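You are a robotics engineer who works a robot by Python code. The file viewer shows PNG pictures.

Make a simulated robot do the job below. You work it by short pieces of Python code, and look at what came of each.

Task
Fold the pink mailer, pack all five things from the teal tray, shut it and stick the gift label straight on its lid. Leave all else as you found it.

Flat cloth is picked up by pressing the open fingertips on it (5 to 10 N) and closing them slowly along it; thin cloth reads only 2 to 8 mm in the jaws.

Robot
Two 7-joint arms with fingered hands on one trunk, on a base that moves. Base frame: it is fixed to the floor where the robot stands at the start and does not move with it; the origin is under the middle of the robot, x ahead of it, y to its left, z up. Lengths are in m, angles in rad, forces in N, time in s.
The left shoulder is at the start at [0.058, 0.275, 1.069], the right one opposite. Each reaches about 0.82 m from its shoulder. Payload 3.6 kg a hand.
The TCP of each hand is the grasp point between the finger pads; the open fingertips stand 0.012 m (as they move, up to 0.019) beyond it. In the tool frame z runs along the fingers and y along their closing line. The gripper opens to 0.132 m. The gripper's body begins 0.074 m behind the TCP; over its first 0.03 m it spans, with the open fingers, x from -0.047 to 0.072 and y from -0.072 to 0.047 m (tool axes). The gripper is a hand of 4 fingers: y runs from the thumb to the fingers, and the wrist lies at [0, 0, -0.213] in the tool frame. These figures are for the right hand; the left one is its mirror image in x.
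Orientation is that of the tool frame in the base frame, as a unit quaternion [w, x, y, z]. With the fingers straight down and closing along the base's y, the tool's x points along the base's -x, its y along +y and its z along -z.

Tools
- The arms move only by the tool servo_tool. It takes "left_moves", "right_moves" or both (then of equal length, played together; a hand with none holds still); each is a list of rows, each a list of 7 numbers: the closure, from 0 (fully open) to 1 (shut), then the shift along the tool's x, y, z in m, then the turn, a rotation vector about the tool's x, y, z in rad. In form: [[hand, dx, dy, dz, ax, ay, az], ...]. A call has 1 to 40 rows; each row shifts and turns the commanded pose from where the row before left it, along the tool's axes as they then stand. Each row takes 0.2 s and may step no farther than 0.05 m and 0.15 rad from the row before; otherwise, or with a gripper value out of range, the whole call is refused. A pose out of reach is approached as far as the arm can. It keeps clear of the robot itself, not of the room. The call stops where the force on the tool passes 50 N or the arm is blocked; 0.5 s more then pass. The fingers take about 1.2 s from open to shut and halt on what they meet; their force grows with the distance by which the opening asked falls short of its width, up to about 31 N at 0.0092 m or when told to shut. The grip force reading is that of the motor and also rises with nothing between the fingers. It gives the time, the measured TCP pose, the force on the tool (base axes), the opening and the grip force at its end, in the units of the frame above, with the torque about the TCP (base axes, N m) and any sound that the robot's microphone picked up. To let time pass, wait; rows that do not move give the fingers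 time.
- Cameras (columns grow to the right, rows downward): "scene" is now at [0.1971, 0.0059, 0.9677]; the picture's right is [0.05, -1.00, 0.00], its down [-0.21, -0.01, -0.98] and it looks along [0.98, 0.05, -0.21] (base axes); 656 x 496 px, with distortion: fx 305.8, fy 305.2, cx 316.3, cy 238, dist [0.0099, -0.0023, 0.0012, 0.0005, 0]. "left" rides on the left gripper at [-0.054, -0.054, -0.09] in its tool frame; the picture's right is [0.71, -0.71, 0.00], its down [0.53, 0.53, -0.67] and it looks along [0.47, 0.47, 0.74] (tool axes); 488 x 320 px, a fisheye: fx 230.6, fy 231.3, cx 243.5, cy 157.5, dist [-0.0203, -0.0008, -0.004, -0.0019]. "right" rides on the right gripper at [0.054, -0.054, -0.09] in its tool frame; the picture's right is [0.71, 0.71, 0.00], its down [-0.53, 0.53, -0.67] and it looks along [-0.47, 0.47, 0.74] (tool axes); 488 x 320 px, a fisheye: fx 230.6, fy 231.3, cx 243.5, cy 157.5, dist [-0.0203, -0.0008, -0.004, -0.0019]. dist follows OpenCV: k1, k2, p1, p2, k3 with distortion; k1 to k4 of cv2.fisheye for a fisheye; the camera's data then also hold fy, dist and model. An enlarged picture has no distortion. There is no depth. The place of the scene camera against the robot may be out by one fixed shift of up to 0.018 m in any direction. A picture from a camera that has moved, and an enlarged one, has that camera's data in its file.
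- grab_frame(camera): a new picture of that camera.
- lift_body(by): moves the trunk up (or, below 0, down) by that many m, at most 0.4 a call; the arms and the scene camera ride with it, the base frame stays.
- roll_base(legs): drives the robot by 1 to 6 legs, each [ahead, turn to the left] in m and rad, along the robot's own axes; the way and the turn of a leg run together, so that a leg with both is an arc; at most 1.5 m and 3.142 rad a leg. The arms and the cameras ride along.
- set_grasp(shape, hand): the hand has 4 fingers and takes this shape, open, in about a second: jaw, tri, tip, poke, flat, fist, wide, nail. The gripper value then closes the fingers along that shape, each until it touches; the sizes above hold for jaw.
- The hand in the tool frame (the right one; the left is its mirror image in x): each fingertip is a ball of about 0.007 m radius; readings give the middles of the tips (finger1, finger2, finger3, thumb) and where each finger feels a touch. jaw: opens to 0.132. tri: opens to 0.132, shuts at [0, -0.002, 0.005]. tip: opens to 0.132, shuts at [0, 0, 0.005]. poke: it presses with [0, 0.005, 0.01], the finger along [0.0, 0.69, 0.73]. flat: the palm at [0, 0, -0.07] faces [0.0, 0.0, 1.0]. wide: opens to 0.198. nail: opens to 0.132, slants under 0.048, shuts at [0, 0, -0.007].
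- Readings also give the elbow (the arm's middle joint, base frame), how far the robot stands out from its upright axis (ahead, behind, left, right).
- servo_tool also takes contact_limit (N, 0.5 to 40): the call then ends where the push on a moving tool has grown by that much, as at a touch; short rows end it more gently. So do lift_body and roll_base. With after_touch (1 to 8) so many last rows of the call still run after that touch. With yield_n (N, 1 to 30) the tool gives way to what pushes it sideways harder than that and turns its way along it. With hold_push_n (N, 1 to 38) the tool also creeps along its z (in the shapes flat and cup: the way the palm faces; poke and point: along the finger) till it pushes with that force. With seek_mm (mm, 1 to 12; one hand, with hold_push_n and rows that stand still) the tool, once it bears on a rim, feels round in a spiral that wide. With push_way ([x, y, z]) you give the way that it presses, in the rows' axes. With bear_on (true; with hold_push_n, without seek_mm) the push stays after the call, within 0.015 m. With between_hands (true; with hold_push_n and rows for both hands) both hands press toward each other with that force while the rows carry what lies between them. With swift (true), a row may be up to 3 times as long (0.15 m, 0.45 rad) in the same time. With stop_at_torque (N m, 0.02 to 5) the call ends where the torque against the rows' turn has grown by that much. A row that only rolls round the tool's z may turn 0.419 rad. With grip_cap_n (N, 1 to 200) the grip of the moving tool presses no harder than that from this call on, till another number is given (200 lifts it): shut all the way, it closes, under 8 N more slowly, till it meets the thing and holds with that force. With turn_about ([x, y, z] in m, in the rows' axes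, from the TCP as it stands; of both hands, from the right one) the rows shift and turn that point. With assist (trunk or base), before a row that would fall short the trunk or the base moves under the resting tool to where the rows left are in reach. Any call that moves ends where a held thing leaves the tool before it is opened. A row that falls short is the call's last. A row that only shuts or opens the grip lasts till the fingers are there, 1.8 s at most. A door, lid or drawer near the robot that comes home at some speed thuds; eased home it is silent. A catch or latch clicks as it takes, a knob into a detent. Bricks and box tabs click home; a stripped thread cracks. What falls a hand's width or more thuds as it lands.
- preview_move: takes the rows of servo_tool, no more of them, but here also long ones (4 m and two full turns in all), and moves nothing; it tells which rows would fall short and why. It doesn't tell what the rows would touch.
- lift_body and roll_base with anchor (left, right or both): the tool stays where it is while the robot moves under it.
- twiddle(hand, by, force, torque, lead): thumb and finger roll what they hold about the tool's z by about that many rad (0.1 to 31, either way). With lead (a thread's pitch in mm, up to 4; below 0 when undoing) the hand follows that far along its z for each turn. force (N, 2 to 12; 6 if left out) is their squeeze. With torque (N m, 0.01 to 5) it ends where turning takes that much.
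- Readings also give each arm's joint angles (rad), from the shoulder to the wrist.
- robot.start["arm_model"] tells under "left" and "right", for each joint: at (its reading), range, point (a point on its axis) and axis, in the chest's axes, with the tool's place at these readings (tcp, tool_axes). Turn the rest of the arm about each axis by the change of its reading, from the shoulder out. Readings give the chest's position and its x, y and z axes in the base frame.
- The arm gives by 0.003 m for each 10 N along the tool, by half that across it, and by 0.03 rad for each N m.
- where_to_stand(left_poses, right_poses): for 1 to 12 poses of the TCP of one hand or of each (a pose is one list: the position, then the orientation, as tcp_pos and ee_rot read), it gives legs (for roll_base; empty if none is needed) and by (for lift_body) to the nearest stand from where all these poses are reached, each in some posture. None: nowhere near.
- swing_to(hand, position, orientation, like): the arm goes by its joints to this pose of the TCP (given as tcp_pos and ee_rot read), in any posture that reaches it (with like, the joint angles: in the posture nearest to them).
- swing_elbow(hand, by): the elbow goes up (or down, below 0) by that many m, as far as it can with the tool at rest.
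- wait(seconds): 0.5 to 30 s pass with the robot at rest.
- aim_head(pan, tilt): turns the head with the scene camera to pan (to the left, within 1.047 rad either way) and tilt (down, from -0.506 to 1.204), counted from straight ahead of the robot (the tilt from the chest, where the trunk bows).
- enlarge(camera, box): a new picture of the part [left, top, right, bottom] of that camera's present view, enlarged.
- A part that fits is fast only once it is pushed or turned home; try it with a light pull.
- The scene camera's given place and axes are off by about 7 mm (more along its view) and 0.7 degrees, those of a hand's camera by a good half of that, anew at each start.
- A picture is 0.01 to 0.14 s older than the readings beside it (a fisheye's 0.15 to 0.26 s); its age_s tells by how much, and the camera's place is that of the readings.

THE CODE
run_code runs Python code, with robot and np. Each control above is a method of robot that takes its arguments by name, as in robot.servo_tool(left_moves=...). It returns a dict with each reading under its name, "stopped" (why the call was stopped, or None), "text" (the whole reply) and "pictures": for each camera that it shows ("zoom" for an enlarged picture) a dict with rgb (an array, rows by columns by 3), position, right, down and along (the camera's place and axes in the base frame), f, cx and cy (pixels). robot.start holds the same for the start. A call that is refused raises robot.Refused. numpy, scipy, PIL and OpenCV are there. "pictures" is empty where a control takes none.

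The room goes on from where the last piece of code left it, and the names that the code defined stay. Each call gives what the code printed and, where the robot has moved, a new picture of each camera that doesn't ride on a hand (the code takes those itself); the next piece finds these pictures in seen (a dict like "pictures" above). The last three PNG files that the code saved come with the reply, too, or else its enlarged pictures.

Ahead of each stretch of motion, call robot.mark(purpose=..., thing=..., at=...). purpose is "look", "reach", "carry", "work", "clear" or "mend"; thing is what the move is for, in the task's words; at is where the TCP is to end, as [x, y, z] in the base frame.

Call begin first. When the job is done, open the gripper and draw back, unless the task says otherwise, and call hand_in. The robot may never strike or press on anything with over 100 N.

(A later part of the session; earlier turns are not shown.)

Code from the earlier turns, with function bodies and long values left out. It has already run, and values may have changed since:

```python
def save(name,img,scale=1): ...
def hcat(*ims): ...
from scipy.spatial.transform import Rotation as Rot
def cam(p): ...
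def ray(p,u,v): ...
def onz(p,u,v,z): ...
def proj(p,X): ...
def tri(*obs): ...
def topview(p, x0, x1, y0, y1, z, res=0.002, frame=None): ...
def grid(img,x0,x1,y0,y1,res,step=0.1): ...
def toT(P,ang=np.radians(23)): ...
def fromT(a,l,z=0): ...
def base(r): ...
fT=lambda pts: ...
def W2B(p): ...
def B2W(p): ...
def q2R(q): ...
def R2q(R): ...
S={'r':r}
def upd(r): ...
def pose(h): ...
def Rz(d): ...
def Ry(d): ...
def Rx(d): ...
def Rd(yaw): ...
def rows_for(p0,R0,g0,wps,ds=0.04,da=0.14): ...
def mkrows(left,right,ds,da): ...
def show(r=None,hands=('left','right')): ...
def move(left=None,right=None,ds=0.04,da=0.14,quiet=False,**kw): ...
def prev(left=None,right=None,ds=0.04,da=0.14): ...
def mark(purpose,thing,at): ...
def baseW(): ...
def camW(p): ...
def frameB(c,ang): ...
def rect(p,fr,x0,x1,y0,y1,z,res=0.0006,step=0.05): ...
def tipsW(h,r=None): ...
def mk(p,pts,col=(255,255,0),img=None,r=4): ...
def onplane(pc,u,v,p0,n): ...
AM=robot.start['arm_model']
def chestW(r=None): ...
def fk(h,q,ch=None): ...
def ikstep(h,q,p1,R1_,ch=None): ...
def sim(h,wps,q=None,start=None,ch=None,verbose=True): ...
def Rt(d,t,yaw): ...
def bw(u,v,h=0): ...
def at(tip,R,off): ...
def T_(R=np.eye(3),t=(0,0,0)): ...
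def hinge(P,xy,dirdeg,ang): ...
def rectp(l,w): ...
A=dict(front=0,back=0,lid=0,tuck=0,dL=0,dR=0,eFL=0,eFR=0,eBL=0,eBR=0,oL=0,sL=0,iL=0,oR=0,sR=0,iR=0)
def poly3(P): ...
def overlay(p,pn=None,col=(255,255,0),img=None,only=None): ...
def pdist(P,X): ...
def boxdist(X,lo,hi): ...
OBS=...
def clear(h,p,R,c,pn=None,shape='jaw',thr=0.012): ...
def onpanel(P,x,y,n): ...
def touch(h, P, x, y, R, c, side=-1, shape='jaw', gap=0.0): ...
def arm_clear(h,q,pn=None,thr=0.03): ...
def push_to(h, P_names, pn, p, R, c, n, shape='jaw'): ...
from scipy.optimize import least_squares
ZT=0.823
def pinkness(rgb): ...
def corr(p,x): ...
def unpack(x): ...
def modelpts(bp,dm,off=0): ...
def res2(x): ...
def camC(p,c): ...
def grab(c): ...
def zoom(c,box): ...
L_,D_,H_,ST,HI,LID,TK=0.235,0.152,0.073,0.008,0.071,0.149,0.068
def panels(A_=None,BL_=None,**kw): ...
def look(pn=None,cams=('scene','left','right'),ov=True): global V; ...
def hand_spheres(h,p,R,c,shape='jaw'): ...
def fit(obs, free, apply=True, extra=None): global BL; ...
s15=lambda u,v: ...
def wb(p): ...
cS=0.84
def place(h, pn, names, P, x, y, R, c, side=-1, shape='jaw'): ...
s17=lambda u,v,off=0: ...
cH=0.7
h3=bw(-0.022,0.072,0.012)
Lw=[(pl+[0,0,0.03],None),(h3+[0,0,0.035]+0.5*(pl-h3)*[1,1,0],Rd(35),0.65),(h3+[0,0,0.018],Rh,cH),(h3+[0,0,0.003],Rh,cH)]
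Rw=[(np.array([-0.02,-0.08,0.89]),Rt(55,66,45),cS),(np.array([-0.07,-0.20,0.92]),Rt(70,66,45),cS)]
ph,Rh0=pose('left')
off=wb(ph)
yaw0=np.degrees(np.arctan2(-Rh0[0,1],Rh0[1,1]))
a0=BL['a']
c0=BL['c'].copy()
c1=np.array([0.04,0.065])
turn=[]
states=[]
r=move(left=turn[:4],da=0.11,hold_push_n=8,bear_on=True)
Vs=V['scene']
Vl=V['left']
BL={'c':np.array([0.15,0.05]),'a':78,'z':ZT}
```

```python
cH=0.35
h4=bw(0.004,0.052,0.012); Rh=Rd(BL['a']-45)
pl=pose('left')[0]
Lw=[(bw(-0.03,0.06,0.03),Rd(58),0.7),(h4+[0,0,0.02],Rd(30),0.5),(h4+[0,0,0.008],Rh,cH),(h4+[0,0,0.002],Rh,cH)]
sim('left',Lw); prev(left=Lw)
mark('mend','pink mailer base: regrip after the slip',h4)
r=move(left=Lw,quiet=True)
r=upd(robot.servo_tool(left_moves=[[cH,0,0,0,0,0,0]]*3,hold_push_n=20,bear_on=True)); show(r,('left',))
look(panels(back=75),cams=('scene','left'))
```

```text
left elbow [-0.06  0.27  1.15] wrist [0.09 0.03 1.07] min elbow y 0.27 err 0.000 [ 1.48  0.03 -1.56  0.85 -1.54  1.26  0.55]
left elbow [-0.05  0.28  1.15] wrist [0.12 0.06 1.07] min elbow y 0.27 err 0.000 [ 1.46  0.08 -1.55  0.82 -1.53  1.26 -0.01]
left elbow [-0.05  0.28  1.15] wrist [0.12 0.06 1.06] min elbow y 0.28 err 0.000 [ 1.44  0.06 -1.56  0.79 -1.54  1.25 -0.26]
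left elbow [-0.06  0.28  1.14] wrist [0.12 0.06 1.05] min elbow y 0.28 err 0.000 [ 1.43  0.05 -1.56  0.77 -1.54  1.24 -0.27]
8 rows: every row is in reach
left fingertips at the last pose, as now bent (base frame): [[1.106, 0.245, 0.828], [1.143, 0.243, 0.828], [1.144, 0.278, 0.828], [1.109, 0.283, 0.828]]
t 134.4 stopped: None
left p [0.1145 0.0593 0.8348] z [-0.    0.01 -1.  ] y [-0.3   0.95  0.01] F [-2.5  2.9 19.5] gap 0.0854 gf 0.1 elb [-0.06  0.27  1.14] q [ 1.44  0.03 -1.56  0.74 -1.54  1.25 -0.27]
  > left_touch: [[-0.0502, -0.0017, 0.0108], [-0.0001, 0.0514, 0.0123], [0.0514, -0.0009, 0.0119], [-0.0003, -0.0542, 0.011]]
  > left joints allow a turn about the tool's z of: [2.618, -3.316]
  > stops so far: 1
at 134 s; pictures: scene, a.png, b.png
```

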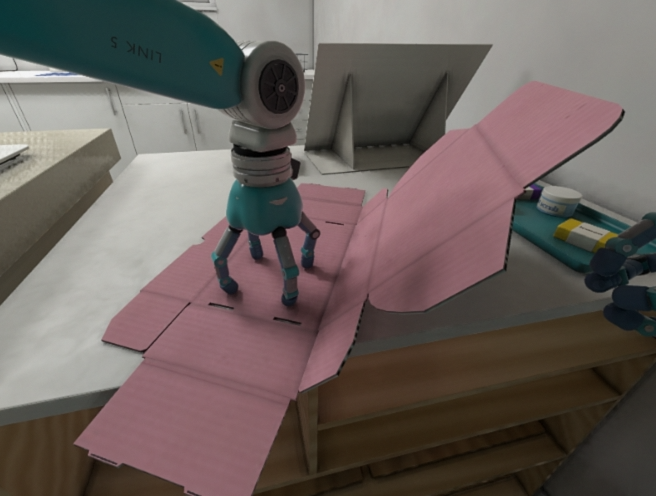

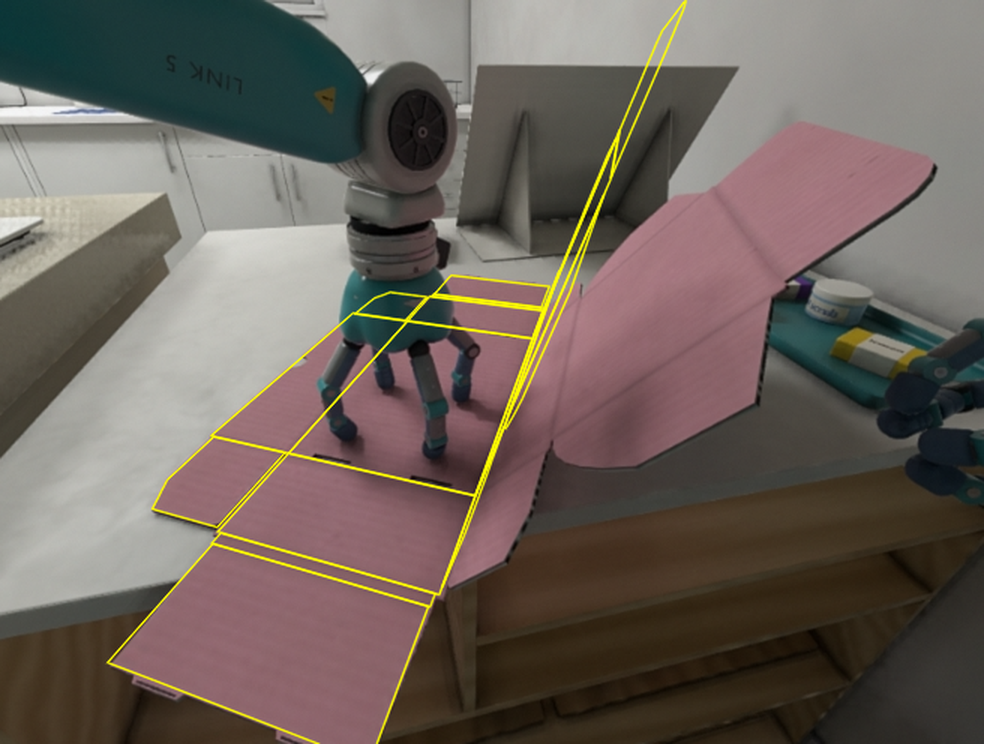

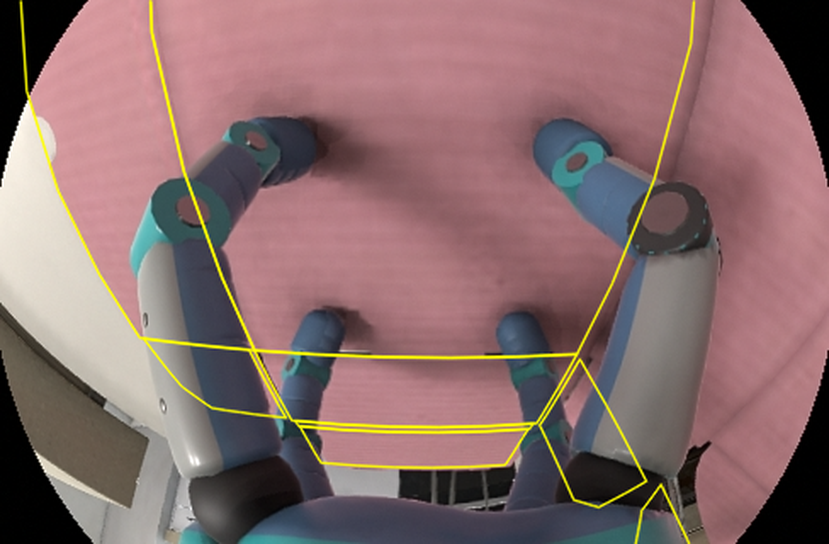

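```python
Vs=V['scene']; A['back']=50
so=fit([(Vs,'iL',(HI,-0.0725),s15(111,665)),(Vs,'eFL',(0.072,-0.056),s15(154,509)),(Vs,'oL',(0,-0.076),s15(285,454)),(Vs,'oL',(0.075,0.076),s15(444,599)),(Vs,'eBL',(0.072,0.056),s15(507,560)),(Vs,'dL',(0.064,0.120),s15(757,404)),(Vs,'lid',(LID,-0.1095),s15(785,285)),(Vs,'iR',(HI,-0.0725),s15(546,284)),(Vs,'lid',(LID,0.1095),s15(708,190))],['cx','cy','a','back','lid'])
def plan_turn(h,a1,c1,n,c_):
    ph,Rh0=pose(h); off=wb(ph); yaw0=np.degrees(np.arctan2(-Rh0[0,1],Rh0[1,1]))
    a0=BL['a']; c0=BL['c'].copy(); turn=[]; states=[]
    for f in np.linspace(0,1,n+1)[1:]:
        a=a0+(a1-a0)*f; c=c0+(np.array(c1)-c0)*f; turn.append((np.r_[c,ZT]+Rz(a)@off,Rd(yaw0+a-a0),c_)); states.append({'c':c,'a':a,'z':ZT})
    return turn,states
turn,states=plan_turn('left',180,[0.04,0.085],8,cH)
for t,s_ in zip(turn,states):
    X=np.vstack([poly3(P) for P in panels(BL_=s_).values()]); print(round(s_['a']),t[0],X.min(0).round(2),X.max(0).round(2))
prev(left=turn)
mark('work','turn the mailer blank so its front faces me',turn[-1][0])
r=move(left=turn[:2],da=0.06,hold_push_n=20,bear_on=True)
look(panels(BL_=states[1]),cams=('scene','left'))
```

```text
{'cx': np.float64(158.9), 'cy': np.float64(32.4), 'a': np.float64(62.7), 'back': np.float64(50.3), 'lid': np.float64(0.6)} res [1.  1.8 2.6 3.  1.3 0.7 1.5 1.5 2. ]
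77 [0.0942 0.0538 0.8348] [-0.14 -0.23  0.82] [0.42 0.22 1.05]
92 [0.0772 0.0473 0.8348] [-0.14 -0.22  0.82] [0.4  0.2  1.05]
107 [0.0636 0.0406 0.8348] [-0.17 -0.22  0.82] [0.4  0.24 1.05]
121 [0.0533 0.0348 0.8348] [-0.17 -0.21  0.82] [0.37 0.27 1.05]
136 [0.046  0.0304 0.8348] [-0.16 -0.2   0.82] [0.35 0.31 1.05]
151 [0.0412 0.0284 0.8348] [-0.14 -0.2   0.82] [0.34 0.34 1.05]
165 [0.0383 0.0292 0.8348] [-0.13 -0.2   0.82] [0.33 0.36 1.05]
180 [0.0365 0.0331 0.8348] [-0.11 -0.19  0.82] [0.3  0.36 1.05]
16 rows: every row is in reach
left fingertips at the last pose, as now bent (base frame): [[1.232, 0.3, 0.821], [1.205, 0.364, 0.822], [1.14, 0.337, 0.821], [1.168, 0.272, 0.821]]
t 136.9 stopped: None
left p [0.0793 0.0472 0.8359] z [ 0.    0.01 -1.  ] y [-0.72  0.69  0.  ] F [ 4.7  1.4 17.4] gap 0.0888 gf 8.4 elb [-0.05  0.28  1.15] q [ 1.45  0.08 -1.59  0.96 -1.57  1.23  0.41]
  > left_touch: [[-0.0517, -0.0015, 0.0129], [0.0011, 0.0507, 0.0118], [0.0589, -0.0012, 0.0115], -]
  > left joints allow a turn about the tool's z of: [3.316, -2.443]
  > stops so far: 1
at 137 s; pictures: scene, a.png, b.png
```

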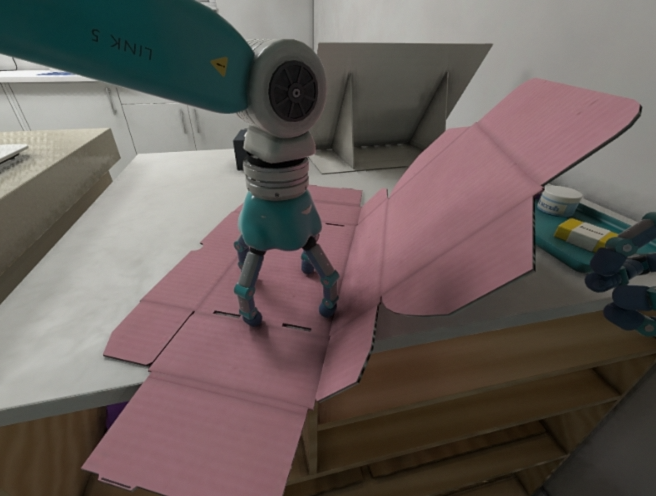

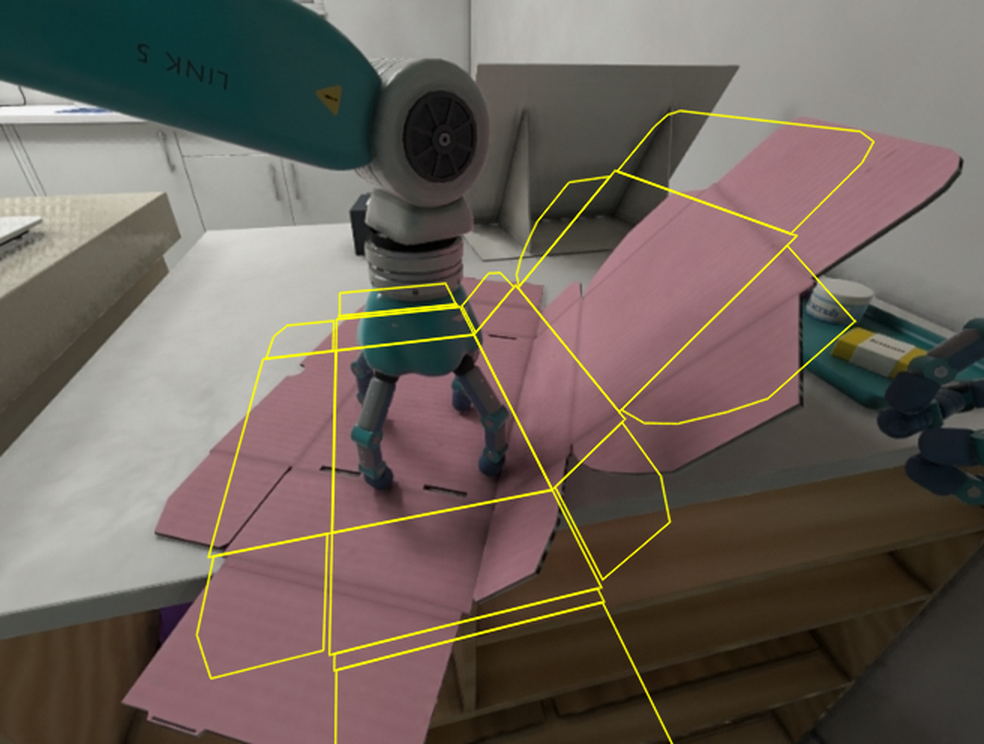

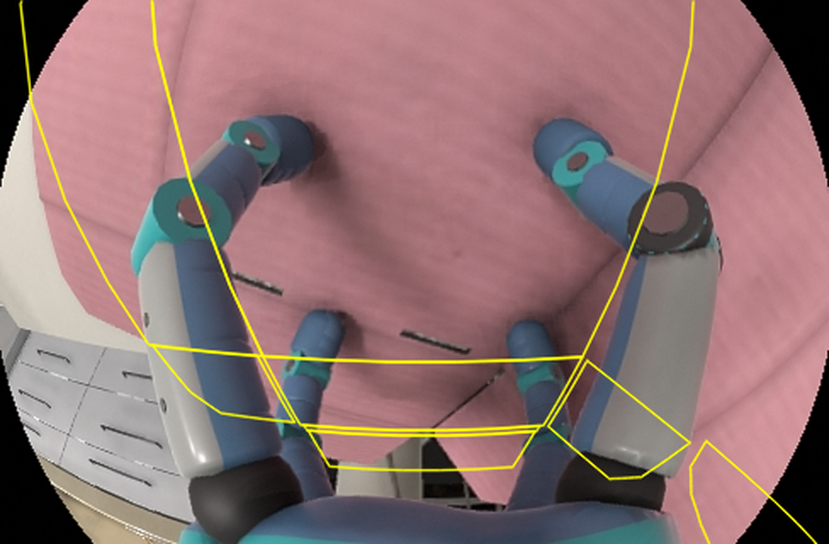

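```python
Vs=V['scene']
so=fit([(Vs,'iL',(HI,-0.0725),s15(123,702)),(Vs,'eFL',(0.072,-0.056),s15(156,532)),(Vs,'oL',(0,-0.076),s15(291,467)),(Vs,'oL',(0.075,0.076),s15(471,613)),(Vs,'eBL',(0.072,0.056),s15(535,573)),(Vs,'dL',(0.064,0.120),s15(799,405)),(Vs,'dL',(0.064,0.066),s15(677,470)),(Vs,'lid',(LID,-0.1095),s15(815,281)),(Vs,'iR',(HI,-0.0725),s15(542,286)),(Vs,'lid',(LID,0.1095),s15(709,189))],['cx','cy','a','back','lid'])
a0=BL['a'];c0=BL['c'].copy();c1=np.array([0.04,0.075]);dA=180-a0
R2d=Rz(dA)[:2,:2]; Pv=np.linalg.solve(np.eye(2)-R2d,c1-R2d@c0); print('pivot',Pv,wb(np.r_[Pv,ZT]))
def stateat(da): return {'c':Pv+Rz(da)[:2,:2]@(c0-Pv),'a':a0+da,'z':ZT}
piv=np.r_[Pv,ZT+0.012]; yawL=a0-45
print(clear('left',piv,Rd(yawL),0.84,thr=0.02))
def peg(da,gap=0.0):
    b=stateat(da); pn=panels(BL_=b); R=Rt(20+0.2*da,8+0.15*da,a0-45+da*0.8)
    e=onpanel(pn['dL'],0.064,0.097,0); n=Rz(b['a'])@[0,1,0]
    p=e+0.035*R[:,2]+n*0.02
    for it in range(40):
        X,rad,N=hand_spheres('right',p,R,cS); d=(pdist(pn['dL'],X)[0]-rad).min()
        if d>-0.0005 and it>0: break
        p=p+n*0.002
    p=e+0.035*R[:,2]+n*0.07
    for it in range(60):
        X,rad,N=hand_spheres('right',p,R,cS); d=(pdist(pn['dL'],X)[0]-rad).min()
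        if d<0.001: break
        p=p-n*max(0.001,d*0.7)
    return p+n*gap,R,cS
pg=[peg(d) for d in np.linspace(0,dA,9)]
for d,w in zip(np.linspace(0,dA,9),pg):
    pn=panels(BL_=stateat(d)); X=np.vstack([poly3(P) for P in pn.values()])
    print(round(d),w[0],((w[0]-np.r_[stateat(d)['c'],ZT])@Rz(a0+d)).round(3),clear('right',*w,pn,thr=0.02),X.min(0).round(2),X.max(0).round(2))
st=peg(0,0.02)
app=[(np.array([-0.13,-0.14,0.92]),Rt(60,50,35),cS),(np.array([-0.155,-0.06,0.92]),Rt(40,25,25),cS),st]
q=None;prv=None
for w in app+pg:
    q=sim('right',[w],q=q,start=prv); prv=w[:2]
    if any(w is k for k in app): print('   ',clear('right',*w,thr=0.03),arm_clear('right',q))
_=prev(right=app+pg)
```

```text
{'cx': np.float64(148.6), 'cy': np.float64(28.9), 'a': np.float64(65.2), 'back': np.float64(51.6), 'lid': np.float64(-0.4)} res [1.3 1.1 2.9 2.6 2.9 1.2 1.3 2.6 1.3 3.5]
pivot [0.0795 0.0172] [-0.0395  0.0578  0.    ]
['base+/f1tip -0', 'back+/f3 17', 'table/f1tip 3']
0 [-0.108  -0.0494  0.9213] [-0.179  0.2    0.098] ['dL+/f3 1'] [-0.13 -0.24  0.82] [0.43 0.23 1.05]
14 [-0.0859 -0.0938  0.9215] [-0.179  0.2    0.098] ['dL+/f3 1'] [-0.14 -0.22  0.82] [0.42 0.22 1.05]
29 [-0.0535 -0.132   0.9217] [-0.179  0.201  0.099] ['dL+/f3 0'] [-0.14 -0.2   0.82] [0.41 0.22 1.05]
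43 [-0.0123 -0.1615  0.922 ] [-0.18   0.201  0.099] ['dL+/f3 0'] [-0.16 -0.2   0.82] [0.4  0.26 1.05]
57 [ 0.0346 -0.181   0.9224] [-0.182  0.203  0.099] ['dL+/f3 1'] [-0.16 -0.19  0.82] [0.37 0.3  1.05]
72 [ 0.0864 -0.1878  0.9228] [-0.184  0.203  0.1  ] ['dL+/f3 1'] [-0.15 -0.17  0.82] [0.35 0.33 1.05]
86 [ 0.1392 -0.1811  0.9232] [-0.187  0.203  0.1  ] ['dL+/f3 0'] [-0.13 -0.19  0.82] [0.34 0.36 1.05]
100 [ 0.1886 -0.1635  0.9237] [-0.19   0.206  0.101] ['dL+/f3 1'] [-0.12 -0.2   0.82] [0.33 0.36 1.05]
115 [ 0.2329 -0.1328  0.9242] [-0.193  0.208  0.101] ['dL+/f3 1'] [-0.11 -0.2   0.82] [0.3  0.35 1.05]
right elbow [-0.46 -0.42  1.  ] wrist [-0.21 -0.28  1.06] min elbow y -0.50 err 0.003 [-0.39  0.83 -0.02  2.51 -1.92  1.06  1.47]
    [] []
right elbow [-0.34 -0.24  0.89] wrist [-0.18 -0.1   1.08] min elbow y -0.34 err 0.055 [ 0.03  0.19 -0.52  2.51 -2.86  2.01  1.86]
    [] []
right elbow [-0.14 -0.32  1.02] wrist [-0.15 -0.05  1.13] min elbow y -0.32 err 0.034 [ 0.75  0.59 -0.96  2.46 -2.18  2.    2.87]
    ['dL-/th 18'] []
right elbow [-0.14 -0.33  1.02] wrist [-0.14 -0.06  1.13] min elbow y -0.33 err 0.000 [ 0.75  0.63 -0.93  2.42 -2.16  1.96  2.81]
right elbow [-0.16 -0.38  1.05] wrist [-0.12 -0.11  1.13] min elbow y -0.38 err 0.000 [ 0.72  0.84 -0.87  2.44 -2.13  1.8   2.48]
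right elbow [-0.19 -0.42  1.08] wrist [-0.09 -0.15  1.13] min elbow y -0.42 err 0.000 [ 0.69  1.   -0.82  2.38 -2.09  1.63  2.13]
right elbow [-0.2  -0.44  1.1 ] wrist [-0.06 -0.19  1.13] min elbow y -0.44 err 0.000 [ 0.69  1.1  -0.79  2.26 -2.04  1.49  1.78]
right elbow [-0.19 -0.44  1.11] wrist [-0.02 -0.21  1.13] min elbow y -0.44 err 0.000 [ 0.73  1.12 -0.79  2.1  -1.98  1.38  1.43]
right elbow [-0.18 -0.43  1.12] wrist [ 0.03 -0.23  1.12] min elbow y -0.44 err 0.000 [ 0.8   1.07 -0.82  1.9  -1.94  1.31  1.1 ]
right elbow [-0.15 -0.41  1.12] wrist [ 0.08 -0.23  1.12] min elbow y -0.42 err 0.000 [ 0.89  0.98 -0.85  1.68 -1.9   1.26  0.78]
right elbow [-0.12 -0.37  1.11] wrist [ 0.12 -0.22  1.12] min elbow y -0.39 err 0.000 [ 0.98  0.86 -0.88  1.44 -1.87  1.22  0.48]
right elbow [-0.09 -0.33  1.12] wrist [ 0.17 -0.19  1.12] min elbow y -0.35 err 0.000 [ 1.07  0.72 -0.9   1.19 -1.84  1.17  0.18]
27 rows: right hand would fall short: row 3, 4, 5, 6, 7, 8, 9, 10 (row 3: joint 4 at its end (1 is at the shoulder); short by 0.008 m and 0.035 rad; another posture of the arm reaches the last pose; with assist the robot looks for a place from which the rows are in reach)
right fingertips at the last pose, as now bent (base frame): [[0.928, 0.404, 0.917], [0.952, 0.403, 0.913], [0.953, 0.38, 0.922], [0.93, 0.381, 0.926]]
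at 137 s; pictures: scene
```

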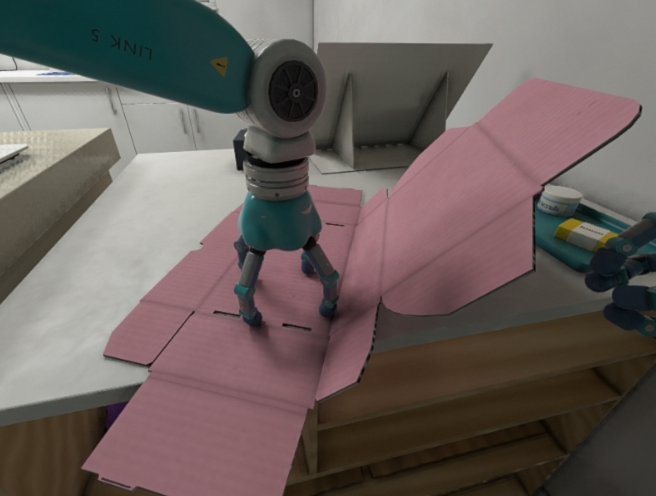

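```python
def peg(da,gap=0.0):
    b=stateat(da); pn=panels(BL_=b); f=da/dA
    R=Rt(b['a']+180,-6+28*f**1.5,a0-45+da*0.6)
    e=onpanel(pn['tuck'],0.026,-0.105,0); n=Rz(b['a'])@[0,1,0]
    p=e+0.028*R[:,2]+n*0.07
    for it in range(60):
        X,rad,N=hand_spheres('right',p,R,cS); d=min((pdist(pn[k],X)[0]-rad).min() for k in('tuck','lid','dL'))
        if d<0.001: break
        p=p-n*max(0.001,d*0.7)
    return p+n*gap,R,cS
das=np.linspace(0,dA,9); pg=[peg(d) for d in das]
for d,w in zip(das,pg):
    pn=panels(BL_=stateat(d))
    print(round(d),w[0],((w[0]-np.r_[stateat(d)['c'],ZT])@Rz(a0+d)).round(3),clear('right',*w,pn,thr=0.02))
st=peg(0,0.015)
app=[(np.array([-0.115,-0.13,0.95]),Rt(88,62,40),cS),(np.array([-0.115,-0.085,0.985]),Rt(88,35,28),cS),st]
q=None;prv=None
for w in app+pg:
    q=sim('right',[w],q=q,start=prv); prv=w[:2]
    if any(w is k for k in app): print('   ',clear('right',*w,thr=0.03),arm_clear('right',q))
_=prev(right=app+pg)
```

```text
0 [-0.0803 -0.1165  0.9889] [-0.228  0.147  0.166] ['lid+/f3 11', 'tuck-/th 11', 'dL+/f3 1']
14 [-0.0407 -0.1528  0.9889] [-0.228  0.145  0.166] ['lid+/f3 6', 'tuck+/f3 10', 'dL-/f3 1']
29 [ 0.0088 -0.1781  0.9888] [-0.23   0.142  0.166] ['lid+/f3 1', 'tuck+/f3 4', 'dL-/f3 1']
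43 [ 0.0587 -0.1913  0.9888] [-0.231  0.143  0.166] ['lid-/f3 1', 'tuck+/f3 2', 'dL-/f3 4']
57 [ 0.1111 -0.1919  0.9888] [-0.233  0.144  0.166] ['lid-/f3 2', 'tuck+/f3 0', 'dL-/f2 5']
72 [ 0.1602 -0.1822  0.989 ] [-0.235  0.149  0.166] ['lid-/f3 5', 'tuck+/f3 1', 'dL-/f2 6']
86 [ 0.2077 -0.1593  0.9894] [-0.237  0.151  0.166] ['lid-/f3 9', 'tuck+/f3 0', 'dL-/f2 6']
100 [ 0.2487 -0.1261  0.99  ] [-0.239  0.155  0.167] ['lid-/f3 14', 'tuck+/f3 1', 'dL+/f2 7']
115 [ 0.2813 -0.081   0.9908] [-0.241  0.156  0.168] ['lid-/f3 18', 'tuck+/f3 1', 'dL-/f2 6']
right elbow [-0.22 -0.46  1.28] wrist [-0.12 -0.32  1.05] min elbow y -0.48 err 0.000 [ 1.56  1.51 -2.35  2.24 -2.86 -0.5   3.  ]
    [] []
right elbow [-0.18 -0.4   1.37] wrist [-0.12 -0.21  1.16] min elbow y -0.45 err 0.013 [ 2.1   1.27 -2.48  2.5  -1.34  0.17  2.13]
    ['tuck+/body 27', 'dL+/f3tip 7'] []
right elbow [-0.15 -0.28  1.45] wrist [-0.1  -0.13  1.2 ] min elbow y -0.36 err 0.000 [ 2.38  0.87 -2.51  2.44 -1.42  0.43  2.73]
    ['lid+/f3 24', 'tuck-/th 23', 'dL-/f3tip 5'] []
right elbow [-0.15 -0.29  1.44] wrist [-0.09 -0.14  1.2 ] min elbow y -0.29 err 0.000 [ 2.35  0.9  -2.5   2.4  -1.36  0.46  2.63]
right elbow [-0.15 -0.33  1.41] wrist [-0.04 -0.17  1.2 ] min elbow y -0.33 err 0.000 [ 2.25  1.05 -2.45  2.24 -1.22  0.64  2.16]
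right elbow [-0.14 -0.34  1.39] wrist [ 0.01 -0.19  1.2 ] min elbow y -0.34 err 0.000 [ 2.14  1.07 -2.37  2.03 -1.11  0.78  1.81]
right elbow [-0.12 -0.33  1.37] wrist [ 0.06 -0.19  1.2 ] min elbow y -0.34 err 0.000 [ 2.06  1.01 -2.31  1.83 -1.07  0.88  1.55]
right elbow [-0.1  -0.31  1.36] wrist [ 0.1  -0.18  1.2 ] min elbow y -0.32 err 0.000 [ 1.99  0.92 -2.24  1.61 -1.06  0.95  1.34]
right elbow [-0.08 -0.29  1.34] wrist [ 0.14 -0.16  1.2 ] min elbow y -0.30 err 0.000 [ 1.93  0.82 -2.2   1.42 -1.08  0.98  1.16]
right elbow [-0.06 -0.26  1.32] wrist [ 0.17 -0.14  1.2 ] min elbow y -0.27 err 0.000 [ 1.87  0.7  -2.15  1.23 -1.11  0.98  1.  ]
right elbow [-0.05 -0.23  1.3 ] wrist [ 0.19 -0.11  1.19] min elbow y -0.25 err 0.000 [ 1.82  0.6  -2.09  1.06 -1.13  0.94  0.85]
right elbow [-0.04 -0.21  1.28] wrist [ 0.2  -0.08  1.19] min elbow y -0.22 err 0.000 [ 1.78  0.5  -2.03  0.91 -1.15  0.88  0.7 ]
28 rows: right hand would fall short: row 5, 6, 7, 8, 9, 10, 11 (row 5: joint 3, 7 at its end (1 is at the shoulder); short by 0.011 m and 0.122 rad; another posture of the arm reaches the last pose; with assist the robot looks for a place from which the rows are in reach)
right fingertips at the last pose, as now bent (base frame): [[0.909, 0.343, 0.986], [0.931, 0.333, 0.98], [0.923, 0.311, 0.986], [0.902, 0.321, 0.992]]
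at 137 s; pictures: scene
```

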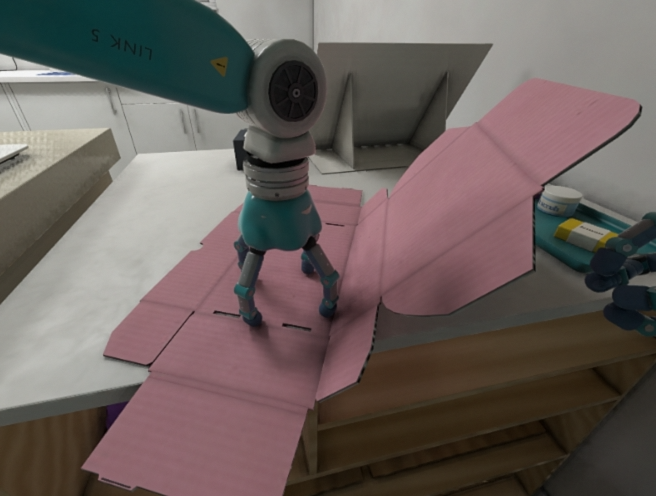

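```python
OBS['shelf']=([-0.75,-0.62,1.36],[0.7,-0.38,1.8])
def ik(h,p1,R1_,q0,ez=None,ch=None):
    lo,hi=np.array(AM[h]['range']).T
    def f(q):
        p,R,pts,ax=fk(h,q,ch)
        return np.r_[(p-p1)*10,3*Rot.from_matrix(R1_@R.T).as_rotvec(),(pts[3][2]-ez)*0.5 if ez else 0,(q-q0)*0.002]
    so=least_squares(f,np.clip(q0,lo+0.06,hi-0.06),bounds=(lo+0.05,hi-0.05)); return so.x,np.linalg.norm(so.fun[:6])/10
def jpath(h,q1,c,pn=None,n=9,thr=0.03):
    q0=np.array(S['r'][h+'_joint angles'])
    for f in np.linspace(0,1,n):
        q=q0+(q1-q0)*f; p,R,pts,ax=fk(h,q); print('%.2f'%f,p.round(3),R[:,2].round(2),'elb',pts[3].round(2),clear(h,p,R,c,pn,thr=thr),arm_clear(h,q,pn))
def peg(da,gap=0.0):
    b=stateat(da); pn=panels(BL_=b); f=da/dA
    R=Rt(b['a']+180,-4+26*f**1.5,a0+45+da*0.3)
    e=onpanel(pn['tuck'],0.034,-0.105,0); n=Rz(b['a'])@[0,1,0]
    p=e+0.026*R[:,2]+n*0.07
    for it in range(60):
        X,rad,N=hand_spheres('right',p,R,cS); d=min((pdist(pn[k],X)[0]-rad).min() for k in('tuck','lid','dL'))
        if d<0.001: break
        p=p-n*max(0.001,d*0.7)
    return p+n*gap,R,cS
pg=[peg(d) for d in das]
for d,w in zip(das,pg): print(round(d),w[0],clear('right',*w,panels(BL_=stateat(d)),thr=0.02))
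st=peg(0,0.025); st=(st[0]+[0,0,0.01],st[1],cS)
qs,e=ik('right',st[0],st[1],np.array([1.5,1.2,-1.5,2.3,-1.4,1.3,1.0]),1.25); print(qs,e)
jpath('right',qs,cS)
sim('right',pg,q=qs,start=st[:2])
```

```text
0 [-0.0708 -0.1276  0.9971] ['lid+/th 1', 'tuck+/th 3', 'dL-/thtip 5']
14 [-0.0331 -0.1603  0.997 ] ['lid-/th 2', 'tuck+/th 1', 'dL-/th 7']
29 [ 0.0096 -0.184   0.997 ] ['lid+/th 7', 'tuck+/th 0', 'dL-/th 11']
43 [ 0.0566 -0.198   0.997 ] ['lid-/th 12', 'tuck+/th 1', 'dL-/f3tip 12']
57 [ 0.1062 -0.2015  0.9971] ['lid-/th 19', 'tuck+/th 1', 'dL-/f3tip 14']
72 [ 0.1585 -0.1917  0.9973] ['tuck+/th 1', 'dL-/f3 14']
86 [ 0.2097 -0.1657  0.9977] ['tuck-/th 1', 'dL-/f3 13']
100 [ 0.2539 -0.1243  0.9982] ['tuck-/th 0', 'dL+/f3 12']
115 [ 0.2855 -0.0705  0.9989] ['lid+/f3 11', 'tuck-/th 1', 'dL-/f3 10']
[ 1.3901  1.2076 -1.2651  2.4514 -1.5451  1.3945  1.1757] 9.311017536554423e-08
0.00 [-0.068 -0.2    0.92 ] [ 0.32  0.86 -0.41] elb [-0.26 -0.49  1.25] [] []
0.12 [-0.027 -0.179  0.922] [ 0.38  0.78 -0.49] elb [-0.25 -0.48  1.24] [] []
0.25 [-0.    -0.158  0.927] [ 0.41  0.71 -0.57] elb [-0.23 -0.47  1.24] ['lid-/f3 16', 'tuck-/f3 16'] []
0.38 [ 0.012 -0.138  0.934] [ 0.41  0.63 -0.66] elb [-0.21 -0.47  1.24] ['lid-/f3 -8', 'tuck-/f3 -8', 'dL-/f2 28'] []
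0.50 [ 0.009 -0.121  0.943] [ 0.36  0.55 -0.76] elb [-0.2  -0.46  1.24] ['lid+/f3tip -8', 'tuck-/body -21', 'dL-/f2 11'] []
0.62 [-0.006 -0.108  0.954] [ 0.29  0.46 -0.84] elb [-0.18 -0.45  1.24] ['lid+/th -8', 'tuck-/body -15', 'dL-/f2 1'] []
0.75 [-0.031 -0.102  0.968] [ 0.2   0.35 -0.92] elb [-0.17 -0.44  1.24] ['lid+/thtip -5', 'tuck+/body -16', 'dL-/f2 -2'] []
0.88 [-0.062 -0.105  0.985] [ 0.11  0.22 -0.97] elb [-0.15 -0.43  1.25] ['lid+/th 3', 'tuck-/f1 4', 'dL+/thtip -4'] []
1.00 [-0.093 -0.117  1.007] [ 0.03  0.06 -1.  ] elb [-0.14 -0.42  1.25] ['lid+/th 27', 'tuck-/f1 21', 'dL-/thtip 19'] ['shelf/arm 50']
right elbow [-0.15 -0.42  1.24] wrist [-0.08 -0.14  1.21] min elbow y -0.42 err 0.000 [ 1.36  1.22 -1.28  2.38 -1.57  1.38  1.08]
right elbow [-0.16 -0.43  1.25] wrist [-0.04 -0.17  1.21] min elbow y -0.43 err 0.000 [ 1.34  1.27 -1.28  2.23 -1.52  1.39  0.8 ]
right elbow [-0.15 -0.42  1.25] wrist [ 0.01 -0.19  1.21] min elbow y -0.43 err 0.000 [ 1.35  1.24 -1.3   2.05 -1.5   1.43  0.57]
right elbow [-0.13 -0.41  1.24] wrist [ 0.05 -0.19  1.21] min elbow y -0.42 err 0.000 [ 1.38  1.17 -1.32  1.86 -1.53  1.47  0.38]
right elbow [-0.11 -0.39  1.24] wrist [ 0.1  -0.19  1.21] min elbow y -0.40 err 0.000 [ 1.41  1.07 -1.34  1.66 -1.58  1.49  0.22]
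right elbow [-0.09 -0.35  1.23] wrist [ 0.13 -0.17  1.21] min elbow y -0.37 err 0.000 [ 1.44  0.94 -1.35  1.46 -1.64  1.47  0.08]
right elbow [-0.07 -0.31  1.23] wrist [ 0.17 -0.14  1.21] min elbow y -0.33 err 0.000 [ 1.48  0.79 -1.36  1.24 -1.7   1.41 -0.05]
right elbow [-0.05 -0.27  1.22] wrist [ 0.19 -0.11  1.2 ] min elbow y -0.29 err 0.000 [ 1.5   0.64 -1.36  1.04 -1.75  1.32 -0.16]
right elbow [-0.04 -0.22  1.21] wrist [ 0.21 -0.07  1.2 ] min elbow y -0.25 err 0.000 [ 1.52  0.49 -1.34  0.86 -1.77  1.21 -0.25]
at 137 s; pictures: none, as the robot has not moved
```

```python
def ikw(h,p1,w3,q0,ez):
    lo,hi=np.array(AM[h]['range']).T
    def f(x):
        q=np.r_[x,w3]; p,R,pts,ax=fk(h,q); return np.r_[(p-p1)*10,(pts[3][2]-ez)*1]
    so=least_squares(f,q0[:4],bounds=(lo[:4]+0.04,hi[:4]-0.04)); return np.r_[so.x,w3],np.linalg.norm(so.fun[:3])/10
q=np.array(S['r']['right_joint angles']); app=[]
for p1,w3,ez in [([-0.10,-0.14,0.925],[-2.55,-0.3,2.3],1.25),([-0.115,-0.095,0.94],[-2.45,0.05,2.15],1.26),([-0.12,-0.07,0.96],[-2.1,0.45,1.75],1.26),([-0.115,-0.075,0.99],[-1.75,0.95,1.4],1.26)]:
    q,e=ikw('right',np.array(p1),w3,q,ez); p,R,pts,ax=fk('right',q); app.append((p,R,cS))
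    print(q.round(2),round(e,3),R[:,2].round(2),pts[3].round(2),clear('right',p,R,cS,thr=0.025),arm_clear('right',q))
app.append(st)
sim('right',app+pg[:2]); _=prev(right=app+pg)
```

```text
[ 1.28  1.57 -2.12  2.29 -2.55 -0.3   2.3 ] 0.0 [ 0.24  0.83 -0.5 ] [-0.25 -0.48  1.25] [] ['shelf/arm 50']
[ 1.4   1.5  -2.09  2.47 -2.45  0.05  2.15] 0.0 [ 0.17  0.75 -0.64] [-0.22 -0.47  1.26] ['dL-/f3 10'] ['shelf/arm 40']
[ 2.92 -0.36 -2.23  2.47 -2.1   0.45  1.75] 0.008 [ 0.57 -0.32 -0.76] [-0.3   0.09  1.39] ['dL-/f1tip 2'] []
[ 2.8  -0.36 -2.09  2.47 -1.75  0.95  1.4 ] 0.008 [ 0.76 -0.38 -0.52] [-0.27  0.08  1.37] ['dL+/thtip 12'] []
right elbow [-0.25 -0.48  1.25] wrist [-0.15 -0.32  1.03] min elbow y -0.48 err 0.000 [ 1.24  1.58 -2.07  2.29 -2.6  -0.29  2.35]
right elbow [-0.22 -0.47  1.26] wrist [-0.15 -0.26  1.08] min elbow y -0.48 err 0.000 [ 1.43  1.49 -2.11  2.47 -2.67  0.04  2.37]
right elbow [-0.3   0.09  1.38] wrist [-0.24  0.    1.12] min elbow y -0.45 err 0.000 [ 2.93 -0.37 -2.23  2.47 -2.11  0.44  1.76]
right elbow [-0.29  0.09  1.37] wrist [-0.27  0.01  1.1 ] min elbow y 0.09 err 0.000 [ 2.88 -0.4  -2.07  2.47 -1.75  0.86  1.42]
right elbow [-0.17 -0.26  1.47] wrist [-0.1  -0.13  1.22] min elbow y -0.26 err 0.000 [ 2.48  0.85 -2.57  2.43 -1.18  0.43  0.94]
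right elbow [-0.16 -0.28  1.45] wrist [-0.08 -0.14  1.21] min elbow y -0.28 err 0.000 [ 2.41  0.88 -2.56  2.35 -1.18  0.47  0.87]
right elbow [-0.16 -0.32  1.43] wrist [-0.04 -0.17  1.21] min elbow y -0.32 err 0.000 [ 2.31  1.   -2.52  2.21 -1.11  0.63  0.57]
54 rows: right hand would fall short: row 5, 6, 7 (row 5: the arm would meet the robot's body; short by 0.008 m and 0.663 rad; another posture of the arm reaches the last pose; with assist the robot looks for a place from which the rows are in reach)
right fingertips at the last pose, as now bent (base frame): [[0.9, 0.319, 0.999], [0.919, 0.331, 0.99], [0.932, 0.311, 0.989], [0.913, 0.299, 0.998]]
at 137 s; pictures: scene
```

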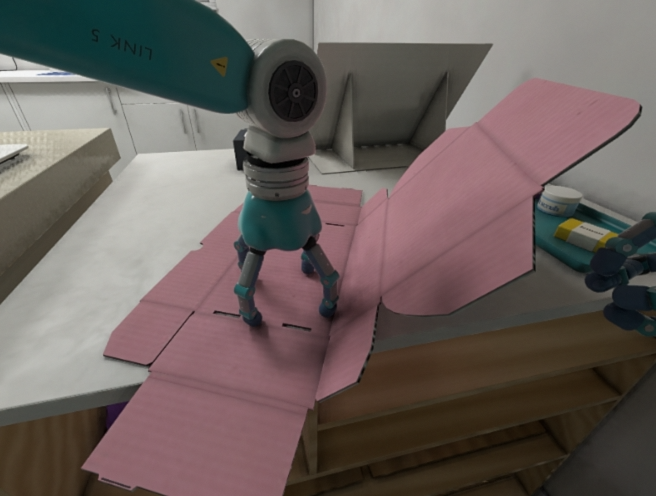

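```python
print(wb(tipsW('left')),wb(pose('left')[0]))
for th in(70,80,90): print(th,clear('left',*pose('left'),0.33,panels(back=th),thr=0.02),arm_clear('left',S['r']['left_joint angles'],panels(back=th)))
up=[]
for th,s,d,t in [(52,0.075,70,66),(70,0.06,68,64),(90,0.05,66,62)]:
    pn=panels(back=th); R=Rt(d,t,45); p=place('right',pn,['back','lid','tuck'],'lid',s,-0.02,R,cS)
    up.append((p,R,cS)); print(th,p,clear('right',p,R,cS,pn,thr=0.012))
q=sim('right',up); _=prev(right=up)
pn=panels(back=80)
top=onpanel(pn['tuck'],0.05,-0.02,0); print(top)
Rp=Rd(BL['a']+45)
qs,e=ik('right',top+[0,0,0.045],Rp,np.array([1.5,1.0,-1.3,1.8,-1.4,1.6,1.0]),1.30); print(qs,e)
q0=q
for f in np.linspace(0,1,9):
    qq=q0+(qs-q0)*f; p,R,pts,ax=fk('right',qq); print('%.2f'%f,p.round(3),wb(p).round(3),R[:,2].round(2),'elb',pts[3].round(2),clear('right',p,R,cS,pn,thr=0.03),arm_clear('right',qq,pn))
```

```text
[[ 0.0343  0.0545  0.0084]
 [ 0.004   0.1174  0.0076]
 [-0.0654  0.0891  0.0073]
 [-0.0285  0.0244  0.0069]] [-0.0124  0.0706  0.0129]
70 ['base+/f3tip -0', 'back+/f3tip 9', 'oL+/f2tip 1', 'table/f3tip 3'] []
80 ['base+/f3tip -0', 'back+/f3 5', 'lid+/f3 16', 'oL+/f2tip 1', 'table/f3tip 3'] []
90 ['base+/f3tip -0', 'back+/f3 -4', 'eBL+/f3 18', 'lid+/f3 6', 'dL+/f3 17', 'oL+/f2tip 1', 'table/f3tip 3'] ['lid/arm 18', 'tuck/arm 18', 'dL/arm 29']
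52 [ 0.0504 -0.1362  0.9207] ['lid-/f3 -0']
70 [ 0.0696 -0.0946  0.9392] ['lid-/f3tip -0']
90 [ 0.0893 -0.0518  0.9459] ['lid-/f3tip -0']
right elbow [-0.17 -0.44  1.22] wrist [-0.02 -0.32  1.01] min elbow y -0.48 err 0.000 [ 1.31  1.28 -2.    1.81 -2.5  -0.52  2.57]
right elbow [-0.15 -0.43  1.23] wrist [-0.   -0.27  1.03] min elbow y -0.43 err 0.000 [ 1.35  1.22 -1.93  1.87 -2.43 -0.34  2.56]
right elbow [-0.13 -0.41  1.22] wrist [ 0.01 -0.22  1.05] min elbow y -0.42 err 0.000 [ 1.35  1.13 -1.84  1.87 -2.37 -0.17  2.54]
8 rows: every row is in reach
right fingertips at the last pose, as now bent (base frame): [[1.112, 0.379, 0.929], [1.122, 0.369, 0.949], [1.1, 0.364, 0.958], [1.09, 0.375, 0.938]]
[ 0.0783 -0.0757  1.0907]
[ 1.6894  0.8742 -1.2156  1.5888 -1.3189  1.715   0.7348] 1.2262027217158336e-07
0.00 [ 0.089 -0.052  0.946] [-0.098  0.02   0.123] [ 0.36  0.81 -0.47] elb [-0.13 -0.41  1.22] ['back-/f1tip 28', 'lid+/f3 -9', 'tuck-/f3 30'] []
0.12 [ 0.137 -0.057  0.96 ] [-0.083 -0.025  0.137] [ 0.47  0.68 -0.55] elb [-0.12 -0.4   1.23] ['lid+/f1 -7', 'tuck-/f3 3'] []
0.25 [ 0.169 -0.064  0.978] [-0.076 -0.057  0.155] [ 0.54  0.55 -0.64] elb [-0.11 -0.39  1.24] ['lid-/th -8', 'tuck-/body -10', 'dR-/th 10'] []
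0.38 [ 0.186 -0.071  0.997] [-0.075 -0.076  0.174] [ 0.55  0.43 -0.72] elb [-0.1  -0.37  1.24] ['lid+/f2 -6', 'tuck+/body -20', 'dR+/th 3'] []
0.50 [ 0.188 -0.075  1.018] [-0.078 -0.079  0.195] [ 0.51  0.31 -0.8 ] elb [-0.1  -0.36  1.25] ['lid-/f1 -6', 'tuck-/body -23', 'dR+/th 18'] ['shelf/arm 47']
0.62 [ 0.175 -0.076  1.041] [-0.084 -0.068  0.218] [ 0.43  0.22 -0.88] elb [-0.09 -0.35  1.27] ['lid+/f1 -6', 'tuck+/body -10', 'dR+/f1 30'] ['shelf/arm 39']
0.75 [ 0.151 -0.076  1.068] [-0.094 -0.046  0.245] [ 0.3   0.14 -0.94] elb [-0.09 -0.34  1.28] ['lid+/f1tip 12', 'tuck+/f1 -9'] ['shelf/arm 33']
0.88 [ 0.118 -0.074  1.099] [-0.107 -0.015  0.276] [ 0.16  0.07 -0.99] elb [-0.08 -0.33  1.29] ['tuck+/f1 -8'] ['shelf/arm 30']
1.00 [ 0.078 -0.076  1.136] [-0.124  0.02   0.313] [ 0.  0. -1.] elb [-0.08 -0.31  1.3 ] ['tuck-/f1tip 15'] ['shelf/arm 29']
at 137 s; pictures: scene
```

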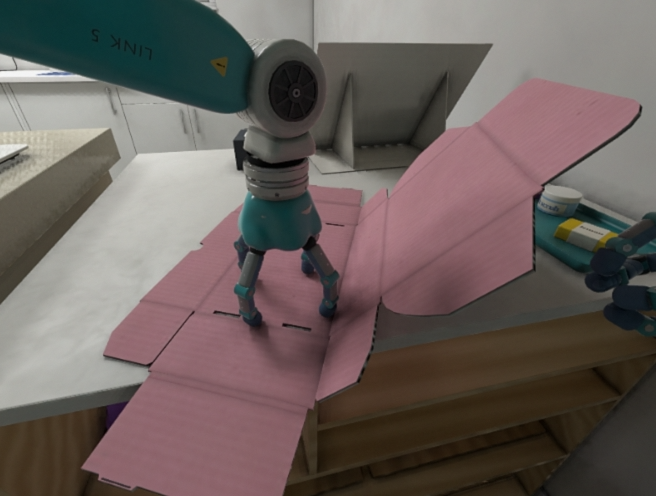

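```python
pn=panels(back=86); R=Rt(66,62,45); p=place('right',pn,['back','lid','tuck'],'lid',0.05,-0.02,R,cS)
up=up[:2]+[(p,R,cS)]
mark('mend','stand the mailer lid upright again',p)
r=move(right=up[:1],quiet=True)
r=move(right=up[1:]+[(bw(-0.165,0.02,0.16),Rt(66,60,45),cS)],ds=0.015); show(r,('left',))
look(panels(back=79),cams=('scene',))
```

```text
t 142.1 stopped: None
right p [ 0.0609 -0.1138  0.9833] z [ 0.35  0.79 -0.5 ] y [-0.78  0.55  0.31] F [ 0.6 -0.8 -0.1] gap 0.0215 gf 0.0 elb [-0.16 -0.43  1.29] q [ 1.64  1.32 -2.16  2.   -2.38 -0.3   2.59]
  > left_touch: [[-0.054, -0.001, 0.0109], [-0.0016, 0.0526, 0.0128], [0.053, -0.0004, 0.0119], -]
  > right joints allow a turn about the tool's z of: [0.698, -5.934]
  > stops so far: 1
t 142.1 stopped: None
left p [0.0752 0.0455 0.835 ] z [-0.  0. -1.] y [-0.73  0.68  0.  ] F [-0.1 -2.6 20.3] gap 0.0876 gf 0.0 elb [-0.05  0.29  1.15] q [ 1.45  0.08 -1.59  0.97 -1.56  1.23  0.43]
  > left_touch: [[-0.054, -0.001, 0.0109], [-0.0016, 0.0526, 0.0128], [0.053, -0.0004, 0.0119], -]
  > right joints allow a turn about the tool's z of: [0.698, -5.934]
  > stops so far: 1
at 142 s; pictures: scene, a.png
```

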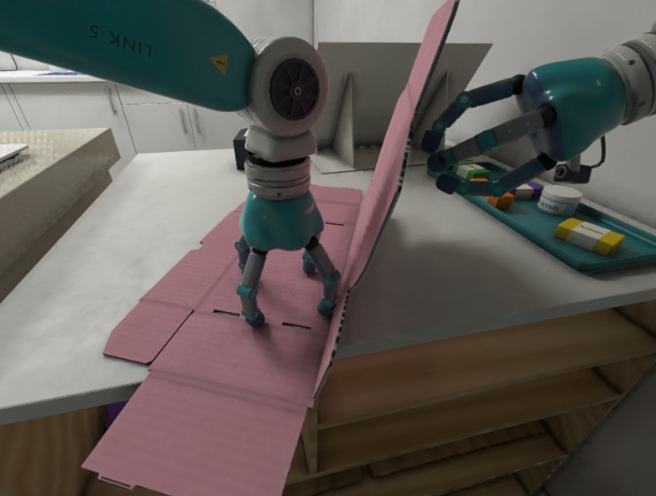

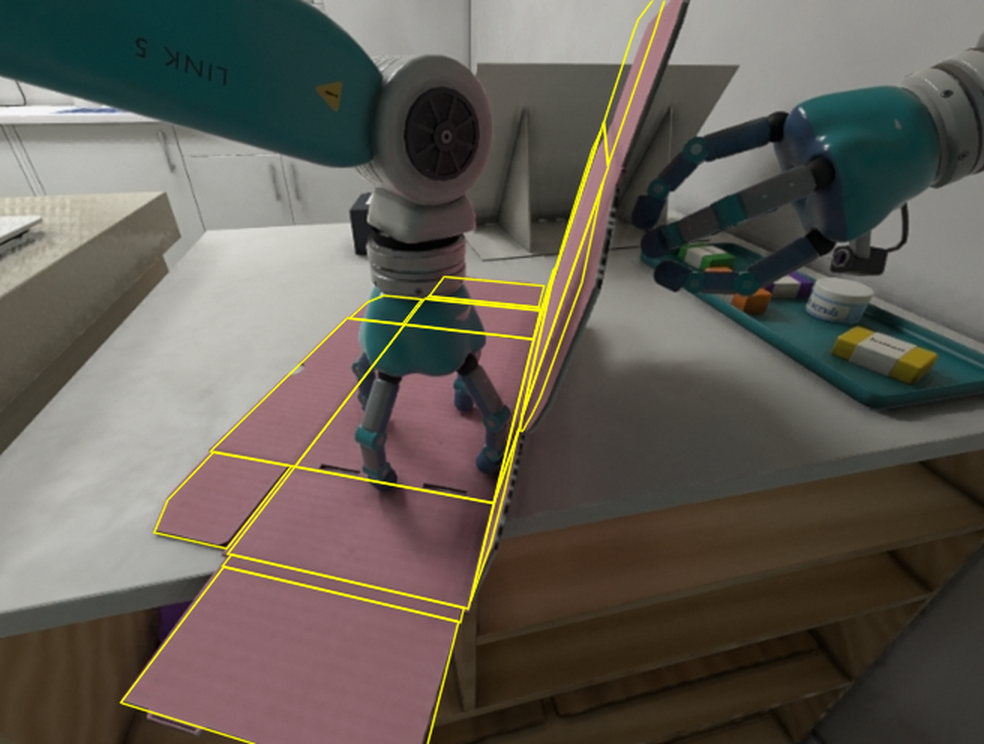

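```python
Vs=V['scene']; A['back']=76
Vr=grab('right')
so=fit([(Vs,'dL',(0.064,0.120),s15(612,211)),(Vs,'dL',(0.064,0.066),s15(598,300)),(Vs,'eBL',(0.072,0.056),s15(501,540)),(Vs,'tuck',(0.05,-0.105),s15(683,10))],['back','lid'],apply=False)
A['back']=76;A['lid']=0
pn=panels(); top=onpanel(pn['tuck'],0.048,-0.015,0); print(top)
Rp=Rd(BL['a']+45)
q=np.array(S['r']['right_joint angles']); app=[]
for p1,w3,ez in [(bw(-0.17,0.02,0.20),[-2.35,0.0,2.5],1.28),(bw(-0.185,0.02,0.25),[-2.0,0.4,2.0],1.27),(bw(-0.19,0.02,0.30),[-1.65,0.9,1.5],1.27),(bw(-0.17,0.015,0.33),[-1.45,1.4,1.05],1.28)]:
    q,e=ikw('right',np.array(p1),w3,q,ez); p,R,pts,ax=fk('right',q); app.append((p,R,0.84 if len(app)<2 else 0.6))
    print(q.round(2),round(e,3),R[:,2].round(2),pts[3].round(2),clear('right',p,R,app[-1][2],thr=0.025),arm_clear('right',q))
app.append((top+[0,0,0.045],Rp,0.45))
sim('right',app); _=prev(right=app)
```

```text
{'back': np.float64(72.9), 'lid': np.float64(4.7)} res [53.  73.8  5.7 17.8]
[ 0.0758 -0.0931  1.085 ]
[ 1.53  1.47 -1.88  2.18 -2.35  0.    2.5 ] 0.0 [ 0.48  0.71 -0.51] [-0.21 -0.46  1.28] ['lid-/f3tip 19', 'tuck-/f3tip 18'] ['shelf/arm 20']
[ 1.29  1.58 -1.38  2.33 -2.    0.4   2.  ] 0.0 [ 0.57  0.58 -0.58] [-0.24 -0.48  1.27] ['tuck-/f3tip 19'] ['shelf/arm 30']
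[ 1.28  1.51 -1.02  2.28 -1.65  0.9   1.5 ] 0.0 [ 0.52  0.43 -0.74] [-0.22 -0.47  1.27] [] ['shelf/arm 30']
[ 1.49  1.23 -0.99  2.   -1.45  1.4   1.05] 0.0 [ 0.32  0.25 -0.91] [-0.15 -0.42  1.28] [] ['shelf/arm 13']
right elbow [-0.21 -0.46  1.28] wrist [-0.04 -0.27  1.13] min elbow y -0.46 err 0.000 [ 1.53  1.47 -1.88  2.18 -2.29 -0.    2.44]
right elbow [-0.23 -0.46  1.32] wrist [-0.07 -0.25  1.2 ] min elbow y -0.46 err 0.000 [ 1.81  1.56 -1.99  2.32 -2.28  0.24  2.33]
right elbow [-0.24 -0.41  1.41] wrist [-0.06 -0.23  1.28] min elbow y -0.45 err 0.000 [ 2.43  1.42 -2.42  2.27 -1.54  0.37  1.52]
right elbow [-0.2  -0.37  1.43] wrist [-0.   -0.17  1.35] min elbow y -0.40 err 0.000 [ 2.39  1.22 -2.18  2.   -1.04  0.81  0.83]
right elbow [-0.13 -0.28  1.42] wrist [ 0.08 -0.09  1.34] min elbow y -0.35 err 0.000 [ 2.24  0.88 -2.08  1.62 -0.84  1.23  0.47]
17 rows: every row is in reach
right fingertips at the last pose, as now bent (base frame): [[1.089, 0.431, 1.125], [1.114, 0.429, 1.125], [1.113, 0.405, 1.125], [1.089, 0.406, 1.125]]
at 142 s; pictures: scene
```

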